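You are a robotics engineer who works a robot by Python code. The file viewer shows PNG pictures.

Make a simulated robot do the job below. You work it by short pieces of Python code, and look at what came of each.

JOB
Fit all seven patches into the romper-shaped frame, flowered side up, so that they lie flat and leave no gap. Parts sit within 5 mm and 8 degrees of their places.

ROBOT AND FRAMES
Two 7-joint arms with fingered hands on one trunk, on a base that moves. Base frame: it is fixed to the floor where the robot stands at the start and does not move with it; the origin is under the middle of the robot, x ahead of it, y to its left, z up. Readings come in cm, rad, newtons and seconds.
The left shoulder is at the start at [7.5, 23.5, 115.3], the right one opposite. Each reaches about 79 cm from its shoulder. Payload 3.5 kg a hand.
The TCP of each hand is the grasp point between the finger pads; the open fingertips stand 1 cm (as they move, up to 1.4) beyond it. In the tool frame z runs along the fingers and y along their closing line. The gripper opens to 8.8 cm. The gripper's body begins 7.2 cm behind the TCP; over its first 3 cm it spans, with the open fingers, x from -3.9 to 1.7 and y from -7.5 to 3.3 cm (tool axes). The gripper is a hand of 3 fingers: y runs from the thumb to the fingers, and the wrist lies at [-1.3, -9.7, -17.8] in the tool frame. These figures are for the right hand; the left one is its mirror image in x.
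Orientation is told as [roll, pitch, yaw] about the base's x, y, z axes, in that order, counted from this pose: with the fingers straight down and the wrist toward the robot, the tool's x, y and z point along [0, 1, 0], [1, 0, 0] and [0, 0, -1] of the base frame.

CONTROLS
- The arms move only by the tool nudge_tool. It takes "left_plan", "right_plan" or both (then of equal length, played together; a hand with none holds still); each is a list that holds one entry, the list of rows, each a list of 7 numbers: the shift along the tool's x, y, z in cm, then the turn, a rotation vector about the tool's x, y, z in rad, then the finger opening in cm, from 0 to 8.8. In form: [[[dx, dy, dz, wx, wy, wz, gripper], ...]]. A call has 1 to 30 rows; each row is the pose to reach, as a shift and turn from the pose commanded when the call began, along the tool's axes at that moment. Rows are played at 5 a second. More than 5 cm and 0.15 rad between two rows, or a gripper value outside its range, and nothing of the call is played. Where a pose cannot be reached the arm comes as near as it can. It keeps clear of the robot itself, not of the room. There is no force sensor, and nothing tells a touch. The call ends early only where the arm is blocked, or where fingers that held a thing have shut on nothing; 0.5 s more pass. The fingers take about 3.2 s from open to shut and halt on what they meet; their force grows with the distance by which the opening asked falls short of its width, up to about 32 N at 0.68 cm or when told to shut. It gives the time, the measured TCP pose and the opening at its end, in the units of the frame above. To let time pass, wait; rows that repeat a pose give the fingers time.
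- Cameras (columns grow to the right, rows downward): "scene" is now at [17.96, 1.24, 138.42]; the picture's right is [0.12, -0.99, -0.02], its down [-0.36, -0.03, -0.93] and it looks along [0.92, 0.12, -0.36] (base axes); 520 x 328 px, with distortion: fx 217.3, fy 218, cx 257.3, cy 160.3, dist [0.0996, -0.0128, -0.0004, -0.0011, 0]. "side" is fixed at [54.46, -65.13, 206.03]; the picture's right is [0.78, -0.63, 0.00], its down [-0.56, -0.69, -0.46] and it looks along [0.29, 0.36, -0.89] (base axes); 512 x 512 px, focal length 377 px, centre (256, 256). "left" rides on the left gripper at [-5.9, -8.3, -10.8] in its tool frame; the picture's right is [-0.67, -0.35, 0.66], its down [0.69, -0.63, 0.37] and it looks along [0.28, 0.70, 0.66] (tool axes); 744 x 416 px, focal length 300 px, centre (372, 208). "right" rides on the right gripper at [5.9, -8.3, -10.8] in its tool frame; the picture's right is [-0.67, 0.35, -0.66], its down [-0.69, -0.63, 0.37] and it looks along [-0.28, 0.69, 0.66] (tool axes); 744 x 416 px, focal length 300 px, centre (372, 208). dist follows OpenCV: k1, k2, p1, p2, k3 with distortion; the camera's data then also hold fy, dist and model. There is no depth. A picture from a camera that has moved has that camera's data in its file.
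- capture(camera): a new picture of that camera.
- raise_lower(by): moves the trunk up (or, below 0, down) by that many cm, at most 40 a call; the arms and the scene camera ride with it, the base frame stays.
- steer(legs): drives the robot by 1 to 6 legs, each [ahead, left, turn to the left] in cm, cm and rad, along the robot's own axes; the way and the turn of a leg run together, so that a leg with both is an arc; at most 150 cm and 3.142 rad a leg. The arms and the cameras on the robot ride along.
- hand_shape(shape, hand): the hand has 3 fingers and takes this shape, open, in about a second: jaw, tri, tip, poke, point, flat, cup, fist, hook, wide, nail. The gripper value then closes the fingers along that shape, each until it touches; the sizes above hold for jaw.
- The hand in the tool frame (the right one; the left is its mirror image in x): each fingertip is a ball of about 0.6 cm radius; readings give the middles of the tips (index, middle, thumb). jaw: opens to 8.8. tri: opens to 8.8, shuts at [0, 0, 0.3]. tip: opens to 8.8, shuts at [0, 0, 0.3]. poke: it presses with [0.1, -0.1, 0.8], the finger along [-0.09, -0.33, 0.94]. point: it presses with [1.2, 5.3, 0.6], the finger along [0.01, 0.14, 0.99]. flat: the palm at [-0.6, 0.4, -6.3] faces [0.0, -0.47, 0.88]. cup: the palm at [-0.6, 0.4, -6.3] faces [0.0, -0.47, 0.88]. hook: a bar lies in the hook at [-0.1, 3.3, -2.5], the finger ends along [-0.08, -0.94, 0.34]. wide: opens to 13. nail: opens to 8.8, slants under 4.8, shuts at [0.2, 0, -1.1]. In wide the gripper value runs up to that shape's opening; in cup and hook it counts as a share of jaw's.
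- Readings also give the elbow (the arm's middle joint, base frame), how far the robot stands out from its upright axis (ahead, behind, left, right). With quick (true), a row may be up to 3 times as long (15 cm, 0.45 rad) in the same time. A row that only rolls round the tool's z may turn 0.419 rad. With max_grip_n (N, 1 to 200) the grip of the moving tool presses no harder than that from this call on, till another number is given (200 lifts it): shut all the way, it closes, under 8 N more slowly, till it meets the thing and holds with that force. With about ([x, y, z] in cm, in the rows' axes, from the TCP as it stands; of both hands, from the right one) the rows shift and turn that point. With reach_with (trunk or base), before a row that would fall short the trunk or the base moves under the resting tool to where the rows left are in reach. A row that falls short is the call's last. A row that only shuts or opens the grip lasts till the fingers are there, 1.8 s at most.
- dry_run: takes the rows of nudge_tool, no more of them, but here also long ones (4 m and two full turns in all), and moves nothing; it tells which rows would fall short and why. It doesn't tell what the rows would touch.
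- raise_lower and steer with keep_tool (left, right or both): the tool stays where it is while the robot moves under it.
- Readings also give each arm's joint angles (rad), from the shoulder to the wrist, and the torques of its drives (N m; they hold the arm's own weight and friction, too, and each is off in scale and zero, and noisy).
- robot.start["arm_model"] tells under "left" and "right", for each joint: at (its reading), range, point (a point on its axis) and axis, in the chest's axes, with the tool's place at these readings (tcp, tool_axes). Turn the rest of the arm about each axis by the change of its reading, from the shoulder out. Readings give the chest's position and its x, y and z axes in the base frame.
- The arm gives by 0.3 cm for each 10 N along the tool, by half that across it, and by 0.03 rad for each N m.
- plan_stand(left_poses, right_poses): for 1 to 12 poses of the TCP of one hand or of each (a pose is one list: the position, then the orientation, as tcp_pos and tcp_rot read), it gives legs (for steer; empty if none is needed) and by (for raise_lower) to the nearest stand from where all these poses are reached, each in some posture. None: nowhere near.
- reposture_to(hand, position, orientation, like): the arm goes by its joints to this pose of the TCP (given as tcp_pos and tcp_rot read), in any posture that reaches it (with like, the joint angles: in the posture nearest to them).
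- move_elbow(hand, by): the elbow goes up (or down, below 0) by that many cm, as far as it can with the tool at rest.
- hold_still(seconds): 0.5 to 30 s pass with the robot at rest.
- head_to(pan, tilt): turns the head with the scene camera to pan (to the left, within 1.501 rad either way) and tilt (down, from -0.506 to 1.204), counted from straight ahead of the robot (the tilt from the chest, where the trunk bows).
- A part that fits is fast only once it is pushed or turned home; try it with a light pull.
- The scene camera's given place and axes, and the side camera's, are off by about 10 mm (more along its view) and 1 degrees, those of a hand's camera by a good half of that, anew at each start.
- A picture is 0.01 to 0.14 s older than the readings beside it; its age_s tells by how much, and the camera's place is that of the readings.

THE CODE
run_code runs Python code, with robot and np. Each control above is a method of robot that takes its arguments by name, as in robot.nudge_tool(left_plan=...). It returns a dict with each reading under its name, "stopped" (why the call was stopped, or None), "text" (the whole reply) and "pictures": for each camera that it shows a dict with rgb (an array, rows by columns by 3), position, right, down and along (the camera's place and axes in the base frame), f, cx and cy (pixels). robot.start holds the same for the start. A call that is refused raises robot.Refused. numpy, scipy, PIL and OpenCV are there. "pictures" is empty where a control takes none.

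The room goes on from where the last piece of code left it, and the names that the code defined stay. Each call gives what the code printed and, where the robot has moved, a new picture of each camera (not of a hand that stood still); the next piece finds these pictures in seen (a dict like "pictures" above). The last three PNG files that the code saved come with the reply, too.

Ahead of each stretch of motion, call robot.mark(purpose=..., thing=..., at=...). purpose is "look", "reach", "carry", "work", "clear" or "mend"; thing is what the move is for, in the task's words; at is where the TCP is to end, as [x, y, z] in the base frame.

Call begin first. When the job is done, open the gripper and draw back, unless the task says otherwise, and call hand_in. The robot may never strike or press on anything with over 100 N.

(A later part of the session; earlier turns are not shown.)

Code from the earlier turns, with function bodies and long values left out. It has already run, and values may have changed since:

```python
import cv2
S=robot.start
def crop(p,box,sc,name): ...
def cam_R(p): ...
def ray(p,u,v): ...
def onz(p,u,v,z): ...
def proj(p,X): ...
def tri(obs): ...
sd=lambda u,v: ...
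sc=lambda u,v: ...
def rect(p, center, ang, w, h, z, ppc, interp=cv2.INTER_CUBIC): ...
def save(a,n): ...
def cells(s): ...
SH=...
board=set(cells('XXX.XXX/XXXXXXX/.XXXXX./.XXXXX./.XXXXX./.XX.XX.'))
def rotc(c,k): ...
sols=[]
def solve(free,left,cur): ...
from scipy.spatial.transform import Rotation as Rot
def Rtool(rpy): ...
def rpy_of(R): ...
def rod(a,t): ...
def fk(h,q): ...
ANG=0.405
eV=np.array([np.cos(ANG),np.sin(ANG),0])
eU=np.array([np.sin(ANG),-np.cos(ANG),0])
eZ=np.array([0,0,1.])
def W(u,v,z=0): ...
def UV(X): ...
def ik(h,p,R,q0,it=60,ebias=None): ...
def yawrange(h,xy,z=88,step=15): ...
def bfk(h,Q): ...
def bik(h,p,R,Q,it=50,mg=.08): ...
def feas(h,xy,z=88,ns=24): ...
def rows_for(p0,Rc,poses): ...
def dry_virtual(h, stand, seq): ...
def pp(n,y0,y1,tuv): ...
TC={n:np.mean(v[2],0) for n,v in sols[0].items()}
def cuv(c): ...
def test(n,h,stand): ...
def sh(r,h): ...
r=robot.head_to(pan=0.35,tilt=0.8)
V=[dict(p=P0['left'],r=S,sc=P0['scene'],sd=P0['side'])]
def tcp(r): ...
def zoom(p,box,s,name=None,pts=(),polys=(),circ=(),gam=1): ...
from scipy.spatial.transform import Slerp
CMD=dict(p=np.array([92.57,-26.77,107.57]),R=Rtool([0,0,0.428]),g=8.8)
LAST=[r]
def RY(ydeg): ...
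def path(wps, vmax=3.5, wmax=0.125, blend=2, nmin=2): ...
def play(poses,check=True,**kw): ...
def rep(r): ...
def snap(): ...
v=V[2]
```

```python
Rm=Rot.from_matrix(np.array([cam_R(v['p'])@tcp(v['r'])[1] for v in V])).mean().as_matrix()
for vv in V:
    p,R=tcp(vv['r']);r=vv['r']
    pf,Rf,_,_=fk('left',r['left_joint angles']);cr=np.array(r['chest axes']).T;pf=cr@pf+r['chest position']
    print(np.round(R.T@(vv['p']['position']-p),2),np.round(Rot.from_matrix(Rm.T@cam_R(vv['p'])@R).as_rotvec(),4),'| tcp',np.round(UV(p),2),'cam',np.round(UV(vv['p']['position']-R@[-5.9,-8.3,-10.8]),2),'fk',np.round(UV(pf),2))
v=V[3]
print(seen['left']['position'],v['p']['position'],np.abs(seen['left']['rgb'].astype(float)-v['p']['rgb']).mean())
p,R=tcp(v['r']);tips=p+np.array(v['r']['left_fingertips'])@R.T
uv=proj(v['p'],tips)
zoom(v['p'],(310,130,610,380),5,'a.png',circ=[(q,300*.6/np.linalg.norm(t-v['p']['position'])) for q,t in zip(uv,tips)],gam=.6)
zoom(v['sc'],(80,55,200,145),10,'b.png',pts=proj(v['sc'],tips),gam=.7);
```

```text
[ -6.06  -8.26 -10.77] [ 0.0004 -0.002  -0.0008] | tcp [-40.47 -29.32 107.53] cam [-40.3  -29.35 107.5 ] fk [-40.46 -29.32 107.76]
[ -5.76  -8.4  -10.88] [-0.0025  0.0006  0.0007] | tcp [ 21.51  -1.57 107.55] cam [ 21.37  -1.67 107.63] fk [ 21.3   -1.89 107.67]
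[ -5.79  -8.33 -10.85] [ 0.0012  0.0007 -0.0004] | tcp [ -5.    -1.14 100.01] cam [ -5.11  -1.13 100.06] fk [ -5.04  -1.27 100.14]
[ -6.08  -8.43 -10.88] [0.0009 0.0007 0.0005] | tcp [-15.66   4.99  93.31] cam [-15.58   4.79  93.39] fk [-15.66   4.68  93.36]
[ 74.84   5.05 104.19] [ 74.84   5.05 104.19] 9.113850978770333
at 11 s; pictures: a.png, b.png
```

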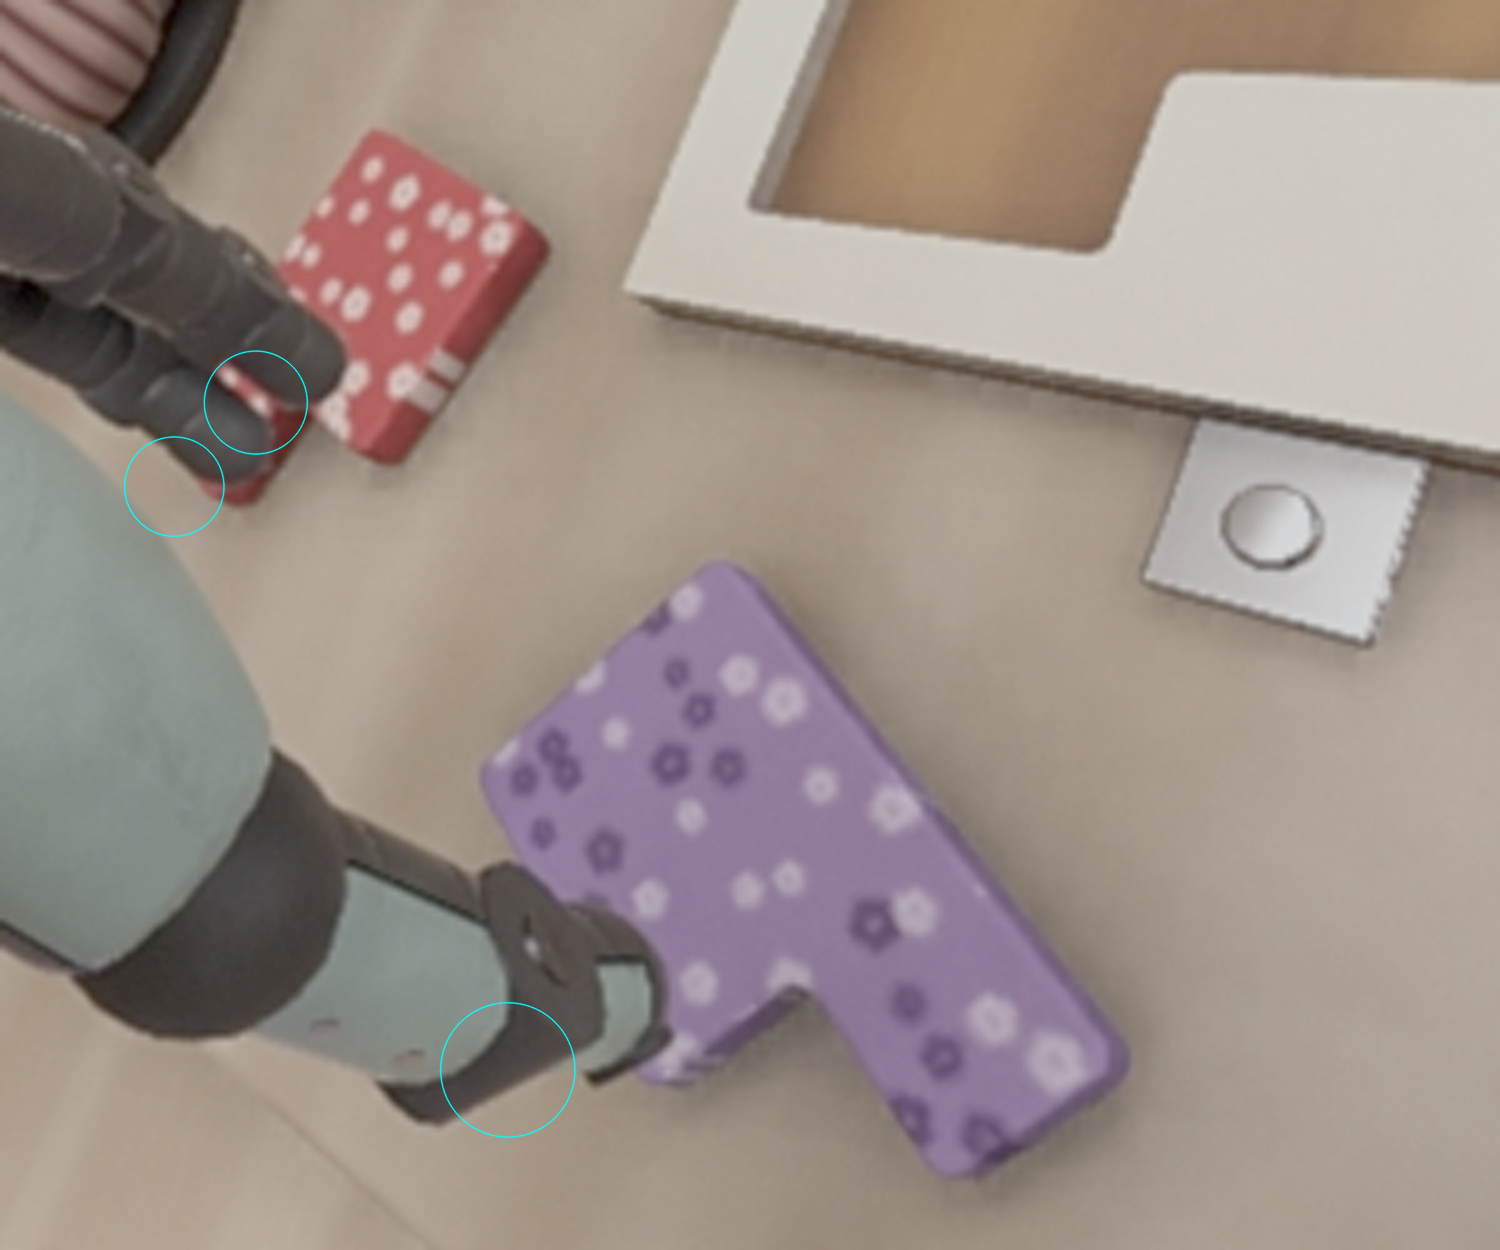

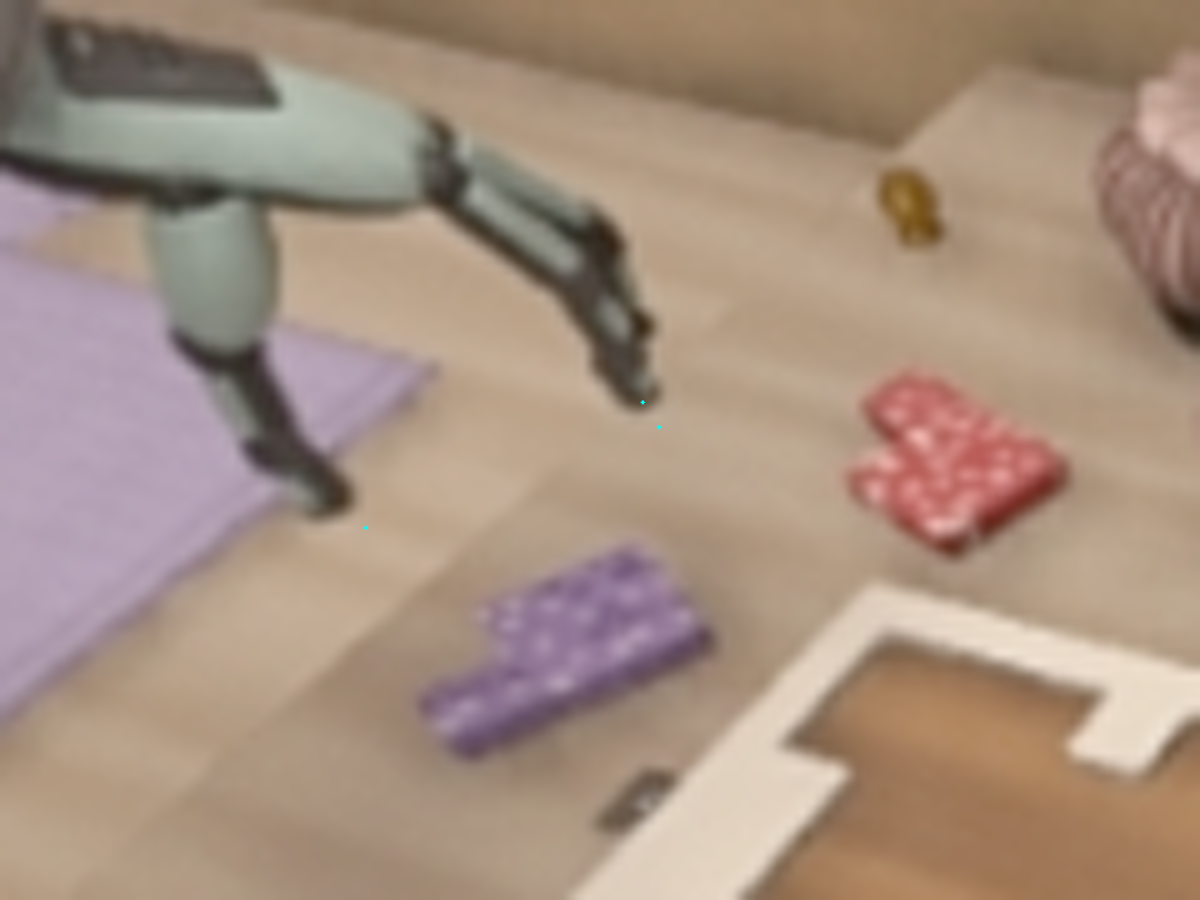

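```python
from scipy.ndimage import map_coordinates,gaussian_filter
import scipy.sparse as sp
MT=np.array([eU,eV,eZ])   # base -> table axes
def outline(cs):
    cs=set(cs);E={}
    for x,y in cs:
        if (x,y-1) not in cs:E[(x,y)]=(x+1,y)
        if (x+1,y) not in cs:E[(x+1,y)]=(x+1,y+1)
        if (x,y+1) not in cs:E[(x+1,y+1)]=(x,y+1)
        if (x-1,y) not in cs:E[(x,y+1)]=(x,y)
    s=min(E);pl=[s]
    while E[pl[-1]]!=s:pl.append(E[pl[-1]])
    pl=np.array(pl,float)-.5;d1=pl-np.roll(pl,1,0);d2=np.roll(pl,-1,0)-pl
    k=np.abs(d1-d2).sum(1)>0;nr=lambda d:np.c_[d[:,1],-d[:,0]]
    return pl[k],(nr(d1)+nr(d2))[k]
# pieces are modelled in their target orientation, origin at centroid
OUT={n:(lambda o:(o[0]-TC[n],o[1]))(outline(v[2])) for n,v in sols[0].items()}
OUT['frame']=(lambda o:(o[0]-[3,2.5],o[1]))(outline(board))
X={};SG={};X0={}
def par(k,v,s): X[k]=np.atleast_1d(np.array(v,float));X0[k]=X[k].copy();SG[k]=np.ones(len(X[k]))*s
par('he',np.zeros(6),[.6,.6,.6,.012,.012,.012]);par('foc',[0,0,0],[.15,.05,.05]);X['foc'][1:]=X0['foc'][1:]=-.5
par('F',[2,0,0],[2,2,.1]);par('fz',86.1,1);par('pitch',2.56,.2);par('clr',.03,.1);par('bord',1.65,.3);par('depth',.4,.2);par('fh',.7,.3);par('gap',.04,.1);par('h',1.1,.4)
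def rv(w): 
    t=np.linalg.norm(w);return rod(w/t,t) if t>1e-12 else np.eye(3)
def Rz(t): return np.array([[np.cos(t),-np.sin(t),0],[np.sin(t),np.cos(t),0],[0,0,1]])
c0=np.array([-5.9,-8.33,-10.83])
def regview(i,objs):
    v=V[i];p,R=tcp(v['r']);R2=cam_R(v['p']).T@Rm;R=Rot.from_matrix([R,R2]).mean().as_matrix()
    p=(p+v['p']['position']-R@c0)/2;v['tp']=UV(p);v['tR']=MT@R;v['objs']=objs
    par(('v',i),np.zeros(6),[.06]*3+[.001]*3)
    v['im']=gaussian_filter(np.asarray(v['p']['rgb'],float),(.5,.5,0))
def tool(i):
    v=V[i];d=X[('v',i)];return v['tp']+d[:3],rv(d[3:])@v['tR']
def camof(p,R):
    he=X['he'];Rc=rv(he[3:])@Rm@R.T;f=X['foc']
    return dict(position=p+R@(c0+he[:3]),right=Rc[0],down=Rc[1],along=Rc[2],f=299.6+f[0],cx=372+f[1],cy=208+f[2])
def cam(i):
    if isinstance(i,tuple):
        q=dict(V[i[1]]['sc']);k=V[i[1]]['sck'];b=SCB[k];d=X[k];Rc=rv(d[3:])@cam_R(b)@MT.T
        q.update(position=UV(b['position'])+d[:3],right=Rc[0],down=Rc[1],along=Rc[2]);return q
    q=camof(*tool(i));q['rgb']=V[i]['p']['rgb'];return q
ZT=lambda:X['fz'][0]-X['fh'][0]
ZF=lambda:X['fz'][0]-X['depth'][0]
def opose(k,i=None):
    # pose of the middle of the top face. k=(name,'t'|'f'|'h'|'x',tag)
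    x=X[k]
    if k[1]=='t':return np.array([x[0],x[1],ZT()+X['h'][0]]),Rz(x[2])
    if k[1]=='f':return np.array([x[0],x[1],ZF()+X['h'][0]]),Rz(x[2])
    if k[1]=='x':return x[:3],rv(np.r_[x[3:5],0])@Rz(x[5])
    p,R=tool(i);return p+R@x[:3],R@np.diag([-1,1,-1.])@rv(np.r_[x[3:5],0])@Rz(x[5])
def prism(k,i):
    # top and bottom polygon, ordered so that the solid is on the left
    if k in('in','out'):
        F=X['F'];p,R=np.array([F[0],F[1],X['fz'][0]]),Rz(F[2])
        if k=='in':pl=(OUT['frame'][0]*X['pitch']+OUT['frame'][1]*X['clr'])[::-1];h=X['depth'][0]
        else:pl=np.array([[-1,-1],[1,-1],[1,1],[-1,1]])*(np.array([3.5,3])*X['pitch']+X['bord']);h=X['fh'][0]
    else:
        p,R=opose(k,i[1] if isinstance(i,tuple) else i);pl=OUT[k[0]][0]*X['pitch']-OUT[k[0]][1]*X['gap'];h=X['h'][0]
    top=p+pl@R[:,:2].T;return top,top-h*R[:,2]
def handmask(i):
    m=np.zeros((416,744),np.uint8)
    cv2.fillPoly(m,[np.array([(0,160),(110,190),(200,145),(285,132),(320,150),(325,205),(360,245),(375,280),(385,320),(355,343),(325,333),(255,290),(175,390),(175,416),(0,416)])],1)
    c=camof(np.zeros(3),np.eye(3));t=proj(c,np.array(V[i]['r']['left_fingertips'])).round().astype(int)
    for a,b in (((300,160),t[0]),((300,185),t[1]),((335,172),t[0])):cv2.line(m,a,tuple(map(int,b)),1,32)
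    w=V[i]['r']['left_width'];kn=(int(np.interp(w,[2,5,6.4,8.8],[398,408,411,412])),int(np.interp(w,[2,5,6.4,8.8],[305,324,329,333])))
    cv2.line(m,(355,305),kn,1,68);cv2.line(m,kn,tuple(map(int,t[2])),1,46)
    for pl in V[i].get('xm',[]):cv2.fillPoly(m,[np.array(pl)],1)
    return m
def inpoly(P,pl):
    a=pl;b=np.roll(pl,-1,0);x=P[...,0,None];y=P[...,1,None]
    return ((((a[:,1]>y)!=(b[:,1]>y))&(x<(b[:,0]-a[:,0])*(y-a[:,1])/(b[:,1]-a[:,1]+1e-12)+a[:,0])).sum(-1)%2)==1
def occluded(Pt,cp,prs):
    occ=np.zeros(len(Pt),bool)
    for k,(top,bot) in prs.items():
        if k=='out':continue
        n=top[0]-bot[0];h=np.linalg.norm(n);n=n/h;D=cp-Pt
        for f in np.linspace(0.02,.98,7):
            pl=bot+f*(top-bot);t=((pl[0]-Pt)@n)/(D@n);Q=Pt+t[:,None]*D
            ins=inpoly(Q[:,:2],pl[:,:2])
            if k=='in':ins=~ins&inpoly(Q[:,:2],prs['out'][0][:,:2])
            occ|=ins&(t>2e-3)
    return occ
def samples(i,step=4):
    sc_=isinstance(i,tuple);v=V[i[1]] if sc_ else V[i];c=cam(i);prs={k:prism(k,i) for k in (v['scobjs'] if sc_ else v['objs'])}
    H,Wd=c['rgb'].shape[:2];m=np.zeros((H,Wd)) if sc_ else handmask(i);out=[]
    for k,(top,bot) in prs.items():
        for j in range(len(top)):
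            j2=(j+1)%len(top);d=top[j2]-top[j];Ln=np.linalg.norm(d);no=np.cross(d,top[0]-bot[0]);facing=no@(c['position']-top[j])>0
            for lv,pl in ((0,top),(1,bot)):
                if lv and not facing:continue
                if min((pl[[j,j2]]-c['position'])@c['along'])<2:continue
                a,b=proj(c,pl[[j,j2]]);n=int(min(200,np.linalg.norm(b-a)/step))
                if n<1:continue
                t=(.3+(Ln-.6)*(np.arange(n)+.5)/n)/Ln;Pt=pl[j]+t[:,None]*d;uv=proj(c,Pt);tg=(b-a)/np.linalg.norm(b-a)
                ok=(uv[:,0]>4)&(uv[:,0]<Wd-5)&(uv[:,1]>4)&(uv[:,1]<H-5)
                if not ok.any():continue
                ok[ok]=m[uv[ok,1].round().astype(int),uv[ok,0].round().astype(int)]==0
                ok&=~occluded(Pt,c['position'],prs)
                for tt,q in zip(t[ok],uv[ok]):out.append((k,j,lv,tt,q,tg,facing))
    return out
OBS={}
def detect(i,rg,sep=3.):
    sc_=isinstance(i,tuple);sm=samples(i,2.5 if sc_ else 4);im=np.asarray(V[i[1]]['sc']['rgb'],float) if sc_ else V[i]['im']
    if not sm:OBS[i]={};return
    Q=np.array([s[4] for s in sm]);T=np.array([s[5] for s in sm]);N=np.c_[-T[:,1],T[:,0]];ids=np.array([hash(s[:3]) for s in sm]);res={}
    skip=[] if sc_ else V[i].get('skip',[])
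    for a,s in enumerate(sm):
        if s[0] in skip:continue
        d=Q-Q[a];near=(np.abs(d@T[a])<3)&(ids!=ids[a]);dn=(d@N[a])[near]
        if len(dn) and np.abs(dn).min()<sep:continue
        lo=max([-rg]+list(dn[dn<0]/2));hi=min([rg]+list(dn[dn>0]/2));ss=np.arange(lo-.75,hi+.76,.25)
        G=Q[a]+ss[:,None,None]*N[a]+np.linspace(-2,2,5)[None,:,None]*T[a]
        pr=np.stack([map_coordinates(im[...,ch],[G[...,1],G[...,0]],order=1,mode='nearest').mean(1) for ch in range(3)],1)
        g=np.linalg.norm(pr[6:]-pr[:-6],axis=1)/1.5;sx=ss[3:-3];b=g.argmax()
        if b==0 or b==len(g)-1 or g[b]<7:continue
        o=sx[b]+.25*.5*(g[b-1]-g[b+1])/(g[b-1]-2*g[b]+g[b+1]-1e-9)
        res.setdefault(s[0],[]).append([s[1],s[2],s[3],*(Q[a]+o*N[a]),*N[a],s[6]])
    OBS[i]={k:np.array(x) for k,x in res.items()}
def resv(i):
    c=cam(i);out=[np.zeros(0)]
    for k,o in OBS.get(i,{}).items():
        pr=np.array(prism(k,i));j=o[:,0].astype(int);lv=o[:,1].astype(int);t=o[:,2:3]
        Pt=pr[lv,j]*(1-t)+pr[lv,(j+1)%pr.shape[1]]*t
        out.append(((proj(c,Pt)-o[:,3:5])*o[:,5:7]).sum(1))
    return np.concatenate(out)
PTS={}   # view -> list of (fn(i)->3d point, uv, sigma)
def resall(i):
    r=resv(i)/.6;c=cam(i)
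    return np.concatenate([r]+[(proj(c,f(i))-uv)/s for f,uv,s in PTS.get(i,[])]),len(r)
def fit(views,keys,it=5,verbose=True,cs=.4):
    idx={};n=0
    for k in keys:idx[k]=n;n+=len(X[k])
    for _ in range(it):
        Hm=np.zeros((n,n));g=np.zeros(n)
        for k in keys:
            s=slice(idx[k],idx[k]+len(X[k]));Hm[s,s]+=np.diag(1/SG[k]**2);g[s]+=(X[k]-X0[k])/SG[k]**2
        for i in views:
            r,ne=resall(i)
            if not len(r):continue
            w=np.ones(len(r));w[:ne]=1/(1+(r[:ne]*.6/cs)**2);J=np.zeros((len(r),n));vi=i[1] if isinstance(i,tuple) else i
            for k in keys:
                if isinstance(k,tuple) and ((k[0]=='v' and k[1]!=vi) or (k[0] in SH and k not in V[vi]['objs']+V[vi].get('scobjs',[]))):continue
                for a in range(len(X[k])):
                    X[k][a]+=1e-5;J[:,idx[k]+a]=(resall(i)[0]-r)/1e-5;X[k][a]-=1e-5
            Hm+=J.T@(w[:,None]*J);g+=J.T@(w*r)
        d=-np.linalg.solve(Hm,g)
        for k in keys:X[k]+=d[idx[k]:idx[k]+len(X[k])]
    if verbose:
        sd_=np.sqrt(np.diag(np.linalg.inv(Hm)))
        for k in keys:print(k,np.round(X[k],3),'+-',np.round(sd_[idx[k]:idx[k]+len(X[k])],3))
        print({i:(len(resv(i)),round(float(np.median(np.abs(resv(i)))),2)) for i in views if len(resv(i))})
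def show(i,box,s,name,gam=.7):
    im=zoom(cam(i),box,s,gam=gam);f=lambda q:tuple(int(round(t*16)) for t in ((np.asarray(q)-box[:2]+.5)*s-.5))
    for x in samples(i,3):cv2.circle(im,f(x[4]),20,(0,255,255),-1,cv2.LINE_AA,4)
    save(im,name)
np.set_printoptions(suppress=True,linewidth=170)
def trect(c,center,w,h,z,ppc,gam=.7): return 255*(rect(c,center,np.pi/2,w,h,z,ppc)/255.)**gam
regview(3,[]);regview(2,[]);regview(1,[]);regview(0,[])
a=np.asarray(seen['left']['rgb'],np.float32).mean(2)[:,380:];b=np.asarray(V[3]['p']['rgb'],np.float32).mean(2)[:,380:]
print(cv2.phaseCorrelate(a,b),a.mean(),b.mean())
save(trect(cam(1),(18,5),80,40,86.5,16),'a.png');save(trect(cam(3),(-10,7),30,30,86.5,30),'b.png')
```

```text
((0.4830111473768284, 0.024666387988077076), 0.9920652510089639) 119.72068 109.19426
at 11 s; pictures: a.png, b.png
```

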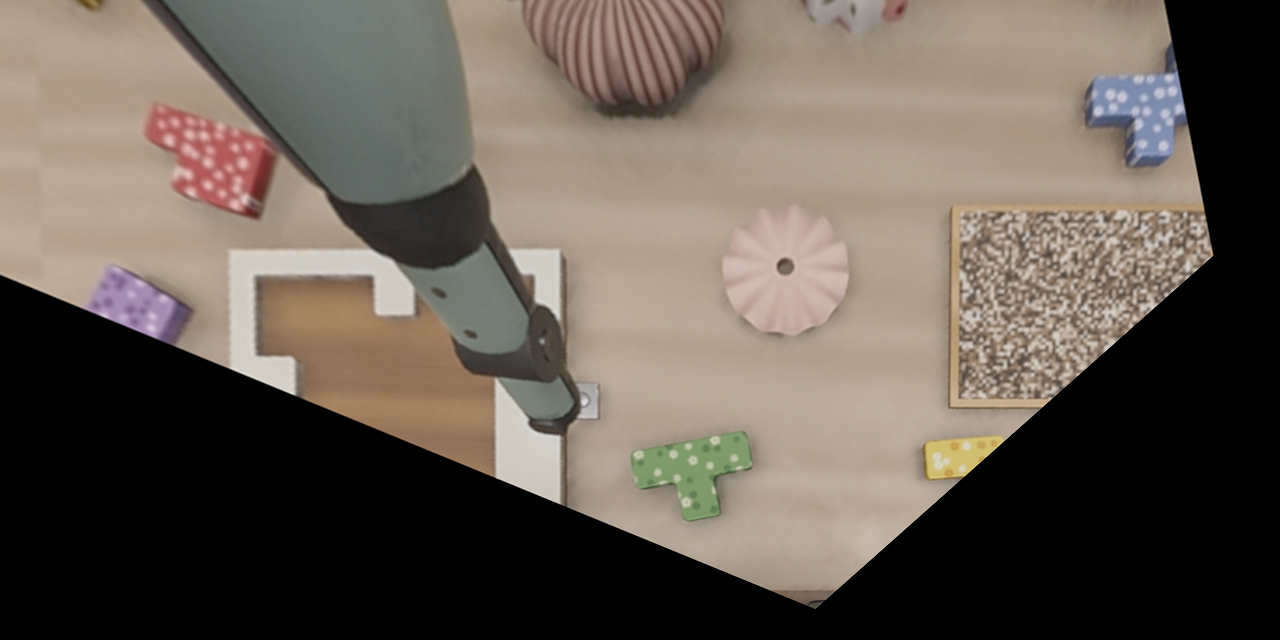

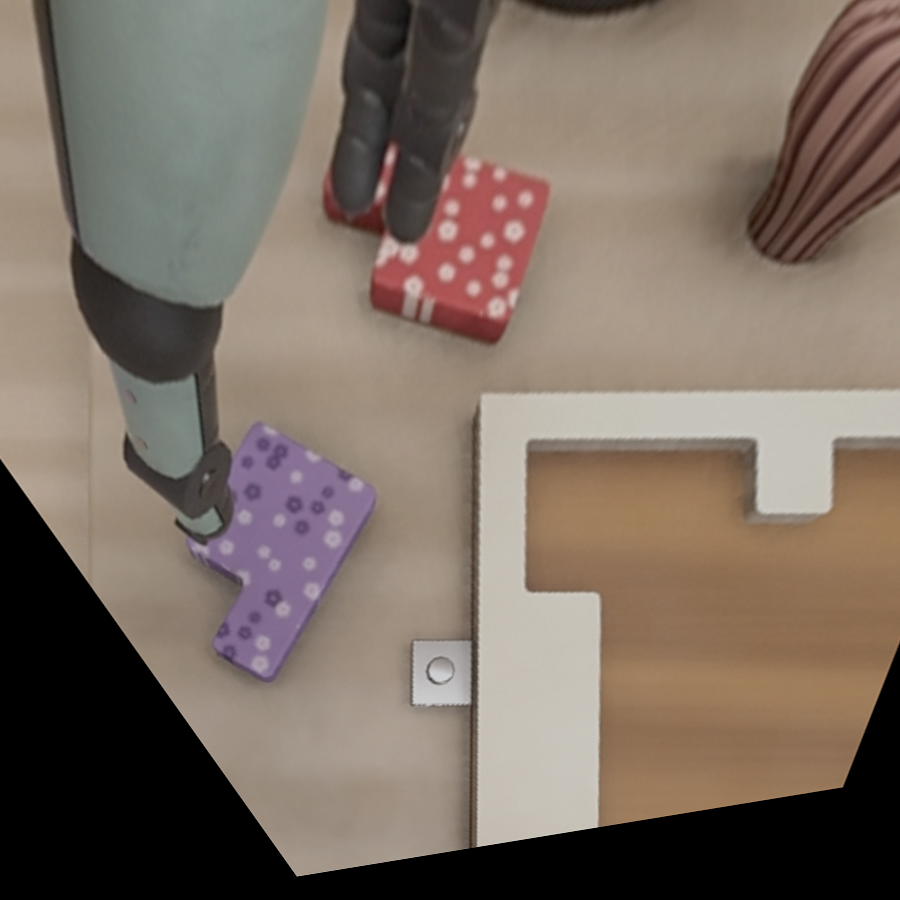

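```python
K={n:(n,'t',0) for n in SH}
for n,uv in dict(purple=(-15.4,4.1,-121),red=(-9.2,15.5,72),green=(21.3,-4.5,-80),yellow=(38.8,-5.5,-87),navy=(47.5,-6.8,180),blue=(50.4,18.8,0),pink=(74,0,133)).items(): par(K[n],[uv[0],uv[1],np.radians(uv[2])],[3,3,.3])
V[0]['objs']=['in','out',K['purple'],K['red']];V[1]['objs']=['in','out']+[K[n] for n in('purple','red','green','yellow','blue')]
V[2]['objs']=['in','out',K['purple'],K['red'],K['green']];V[3]['objs']=['in','out',K['purple'],K['red']]
def fo(j): return lambda i:prism('out',i)[0][j]
def fi(x,y): return lambda i:np.array([*X['F'][:2],X['fz'][0]])+Rz(X['F'][2])@np.array([x,y,0])*X['pitch']
def tip(j): return lambda i:(lambda ii:tool(ii)[0]+tool(ii)[1]@np.array(V[ii]['r']['left_fingertips'][j]))(i[1] if isinstance(i,tuple) else i)
PTS={0:[(fo(3),(406,55.5),1),(fo(0),(493,48),1)],1:[(fo(2),(408.5,277.5),1),(fo(3),(309.5,360),1)],2:[(fo(2),(492.5,101.5),1),(fo(3),(388,276),1),(fi(2.5,-3),(695,190),1),(fi(-2.5,-3),(582,365),1)],3:[(fo(3),(434,187.5),1),(fi(-2.5,1),(544,144),1),(fi(.5,3),(511,52),1.5)]}
vk=[('v',i) for i in range(4)]
fit(range(4),['he','F','fz','pitch','bord']+vk)
TIPS={1:[(tip(0),(362.5,188.5),1.5),(tip(1),(348,204.5),1.5)],3:[(tip(0),(368.5,200.5),1.5),(tip(1),(354.5,216),1.5)]}
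for i in TIPS:PTS[i]+=TIPS[i]
fit(range(4),['he','F','fz','pitch','bord']+vk)
show(3,(310,0,744,400),3,'a.png');show(1,(260,0,744,416),3,'b.png');show(2,(330,0,744,416),3,'c.png')
```

```text
he [ 0.128 -0.013 -0.097  0.012  0.002 -0.005] +- [0.383 0.472 0.518 0.004 0.005 0.004]
F [ 1.472 -0.029 -0.003] +- [0.375 0.462 0.004]
fz [85.813] +- [0.54]
pitch [2.593] +- [0.021]
bord [1.647] +- [0.059]
('v', 0) [ 0.     0.001 -0.003 -0.     0.    -0.   ] +- [0.059 0.059 0.059 0.001 0.001 0.001]
('v', 1) [-0.006 -0.002  0.005  0.     0.     0.   ] +- [0.059 0.058 0.059 0.001 0.001 0.001]
('v', 2) [ 0.018 -0.006 -0.002 -0.     0.    -0.   ] +- [0.05  0.052 0.056 0.001 0.001 0.001]
('v', 3) [-0.011  0.007  0.     0.    -0.     0.   ] +- [0.055 0.055 0.057 0.001 0.001 0.001]
{}
he [ 0.421 -0.197 -0.244  0.011  0.004 -0.007] +- [0.179 0.325 0.31  0.003 0.004 0.004]
F [ 1.105 -0.057 -0.005] +- [0.107 0.336 0.003]
fz [86.011] +- [0.224]
pitch [2.592] +- [0.019]
bord [1.644] +- [0.059]
('v', 0) [-0.006  0.004 -0.005 -0.     0.     0.   ] +- [0.059 0.059 0.059 0.001 0.001 0.001]
('v', 1) [-0.005  0.01   0.008  0.     0.    -0.   ] +- [0.059 0.057 0.059 0.001 0.001 0.001]
('v', 2) [ 0.015 -0.004  0.    -0.     0.    -0.   ] +- [0.05  0.052 0.056 0.001 0.001 0.001]
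('v', 3) [-0.003 -0.01  -0.003 -0.    -0.     0.   ] +- [0.054 0.053 0.057 0.001 0.001 0.001]
{}
at 11 s; pictures: a.png, b.png, c.png
```

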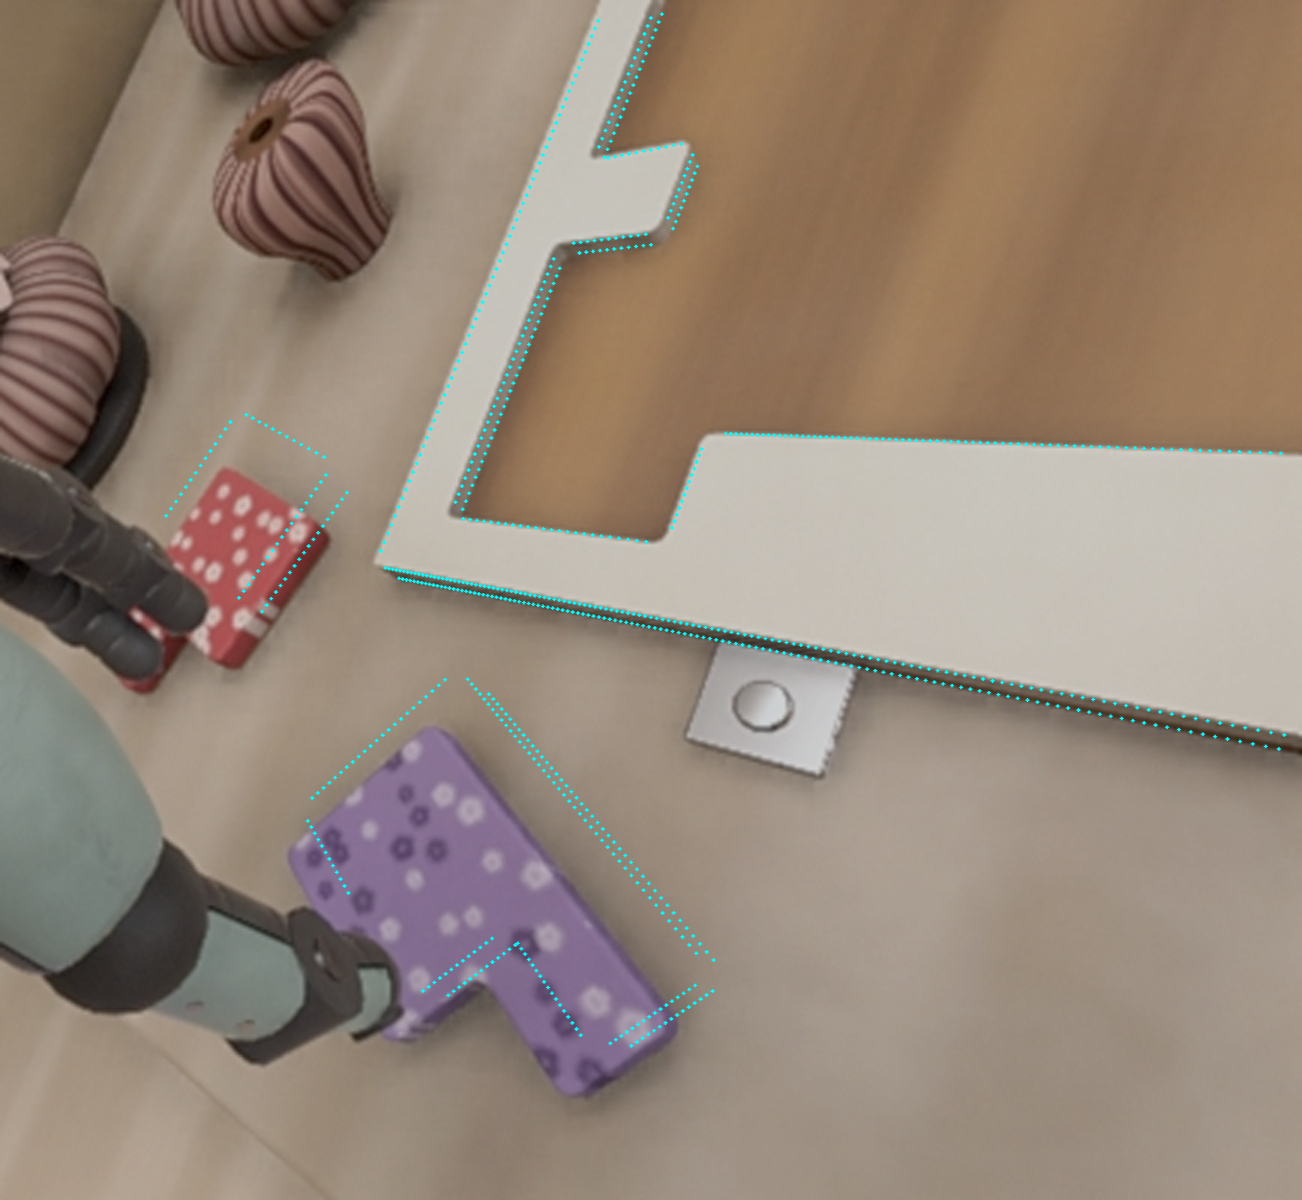

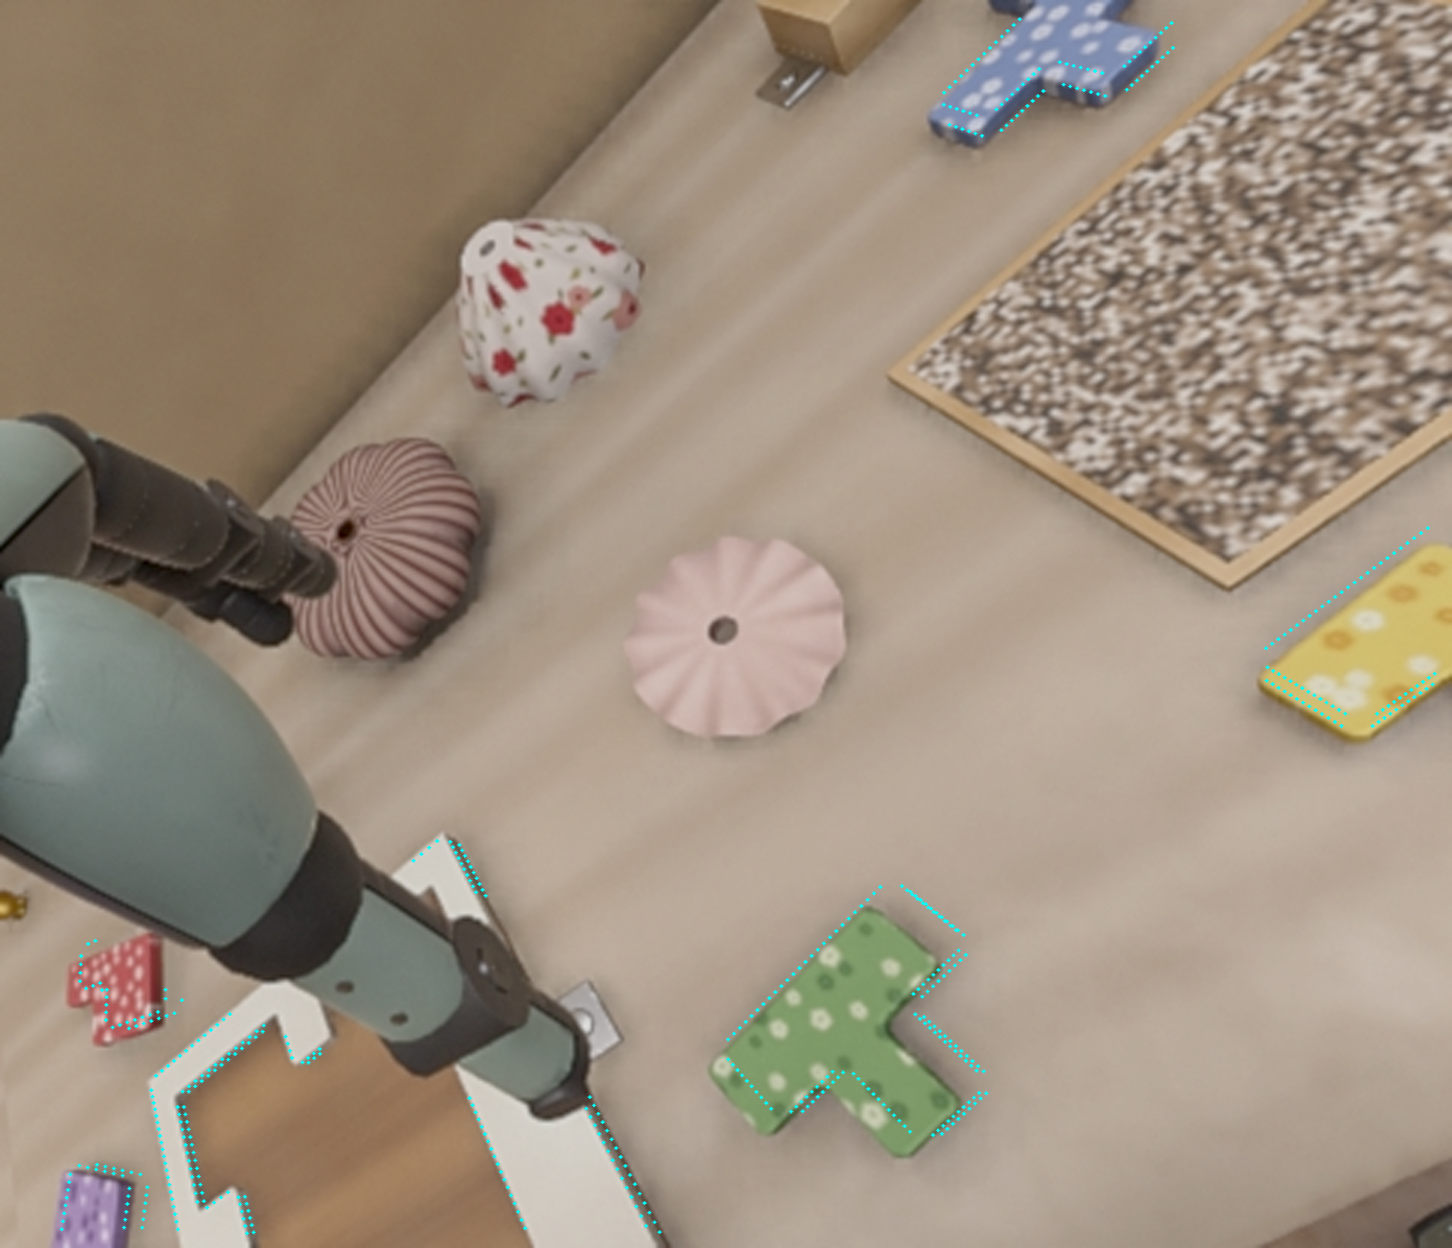

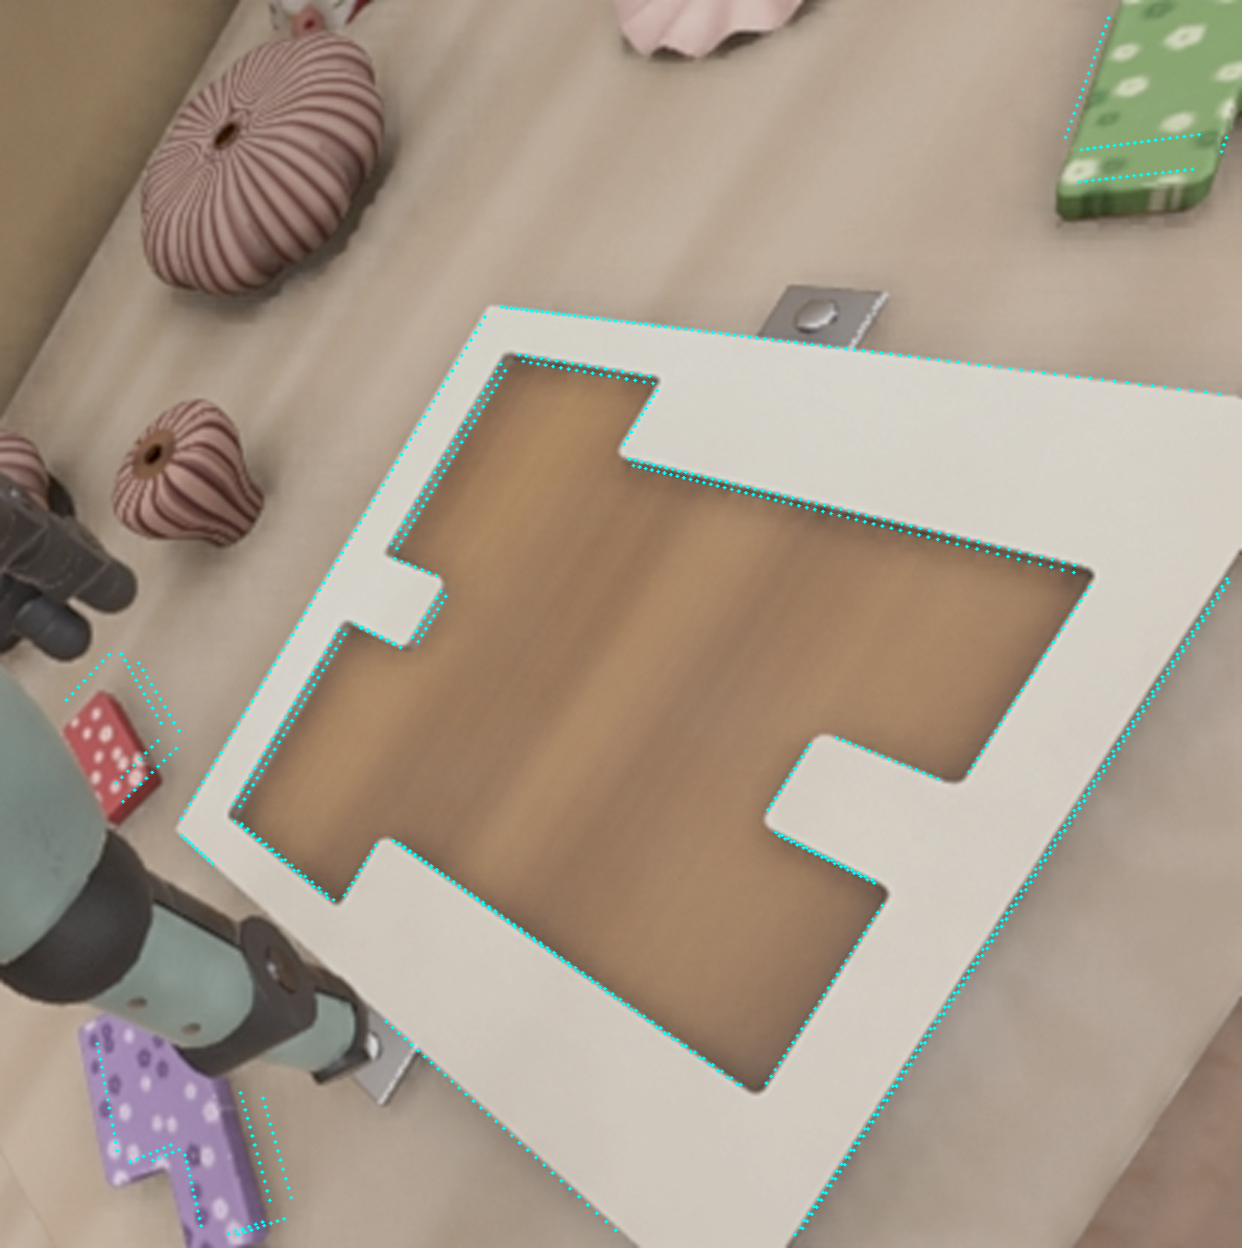

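```python
def coarse(k,i,rg=1.6,ra=6,st=.08):
    sc_=isinstance(i,tuple);c=cam(i);sm=[s for s in samples(i,2) if s[0]==k]
    if len(sm)<8:print('few',k);return
    pr=np.array(prism(k,i));Pt=np.array([pr[s[2],s[1]]*(1-s[3])+pr[s[2],(s[1]+1)%pr.shape[1]]*s[3] for s in sm]);T=np.array([s[5] for s in sm]);N=np.c_[-T[:,1],T[:,0]]
    im=np.asarray(c['rgb'],float);sg=.6 if sc_ else 1.;gx=gaussian_filter(im,(sg,sg,0),order=(0,1,0));gy=gaussian_filter(im,(sg,sg,0),order=(1,0,0))
    ce=opose(k,i[1] if sc_ else i)[0];g=np.arange(-rg,rg+.01,st);D=np.stack(np.meshgrid(g,g,[0]),-1).reshape(-1,1,3);best=(-1,)
    for a in np.radians(np.arange(-ra,ra+.1,1)):
        uv=proj(c,(Pt-ce)@Rz(a).T+ce+D).round().astype(int);x=uv[...,0].clip(0,im.shape[1]-1);y=uv[...,1].clip(0,im.shape[0]-1)
        s=np.minimum(np.linalg.norm(gx[y,x]*N[:,0:1]+gy[y,x]*N[:,1:2],axis=-1),25).mean(1);b=s.argmax()
        if s[b]>best[0]:best=(s[b],D[b,0],a)
    if k[1]=='h':X[k][:3]+=tool(i)[1].T@best[1]
    else:X[k][:2]+=best[1][:2]
    X[k][-1]+=best[2];print('coarse',k,round(best[0],1),best[1].round(2),round(np.degrees(best[2])))
X['h'][0]=1.2
for n,i in dict(purple=3,red=3,green=1,yellow=1,blue=1).items():coarse(K[n],i)
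PTS={i:list(t) for i,t in TIPS.items()}
GK=['he','foc','F','fz','pitch','bord','clr','depth','fh','gap','h']
pk=[K[n] for n in('purple','red','green','yellow','blue')]
for rg in (3,2,1.5):
    for i in range(4):detect(i,rg)
    fit(range(4),GK+vk+pk,it=4,verbose=rg==1.5,cs=rg/4)
show(3,(330,130,600,380),5,'a.png');show(1,(260,0,744,416),3,'b.png');show(0,(340,0,540,130),6,'c.png')
```

```text
coarse ('purple', 't', 0) 10.5 [-1.04  0.48  0.  ] 1
coarse ('red', 't', 0) 13.9 [-1.52  0.72  0.  ] 2
coarse ('green', 't', 0) 14.2 [-0.88 -0.16  0.  ] 1
coarse ('yellow', 't', 0) 19.1 [-0.4  -0.32  0.  ] -1
coarse ('blue', 't', 0) 19.4 [-0.72  0.    0.  ] 2
he [ 0.229 -0.54  -0.717  0.016 -0.001 -0.012] +- [0.106 0.202 0.186 0.001 0.001 0.001]
foc [ 0.005 -0.502 -0.497] +- [0.144 0.05  0.05 ]
F [ 1.104 -0.496 -0.003] +- [0.062 0.196 0.002]
fz [86.206] +- [0.156]
pitch [2.61] +- [0.007]
bord [1.63] +- [0.009]
clr [0.039] +- [0.006]
depth [0.589] +- [0.012]
fh [0.97] +- [0.014]
gap [0.095] +- [0.007]
h [0.966] +- [0.016]
('v', 0) [ 0.005  0.027  0.032  0.001  0.    -0.   ] +- [0.055 0.057 0.052 0.001 0.001 0.001]
('v', 1) [ 0.015 -0.001 -0.004 -0.     0.    -0.   ] +- [0.056 0.05  0.048 0.001 0.001 0.001]
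('v', 2) [ 0.02   0.046  0.003 -0.    -0.    -0.   ] +- [0.035 0.036 0.038 0.001 0.001 0.001]
('v', 3) [-0.037 -0.07  -0.031 -0.    -0.     0.   ] +- [0.047 0.041 0.039 0.001 0.001 0.001]
('purple', 't', 0) [-16.658   4.103  -2.097] +- [0.062 0.195 0.004]
('red', 't', 0) [-10.703  15.977   1.273] +- [0.063 0.177 0.011]
('green', 't', 0) [20.446 -5.164 -1.382] +- [0.09  0.203 0.005]
('yellow', 't', 0) [38.782 -6.328 -1.492] +- [0.122 0.208 0.007]
('blue', 't', 0) [50.141 18.406  0.018] +- [0.141 0.198 0.008]
{0: (133, 0.17), 1: (250, 0.14), 2: (456, 0.06), 3: (511, 0.06)}
at 11 s; pictures: a.png, b.png, c.png
```

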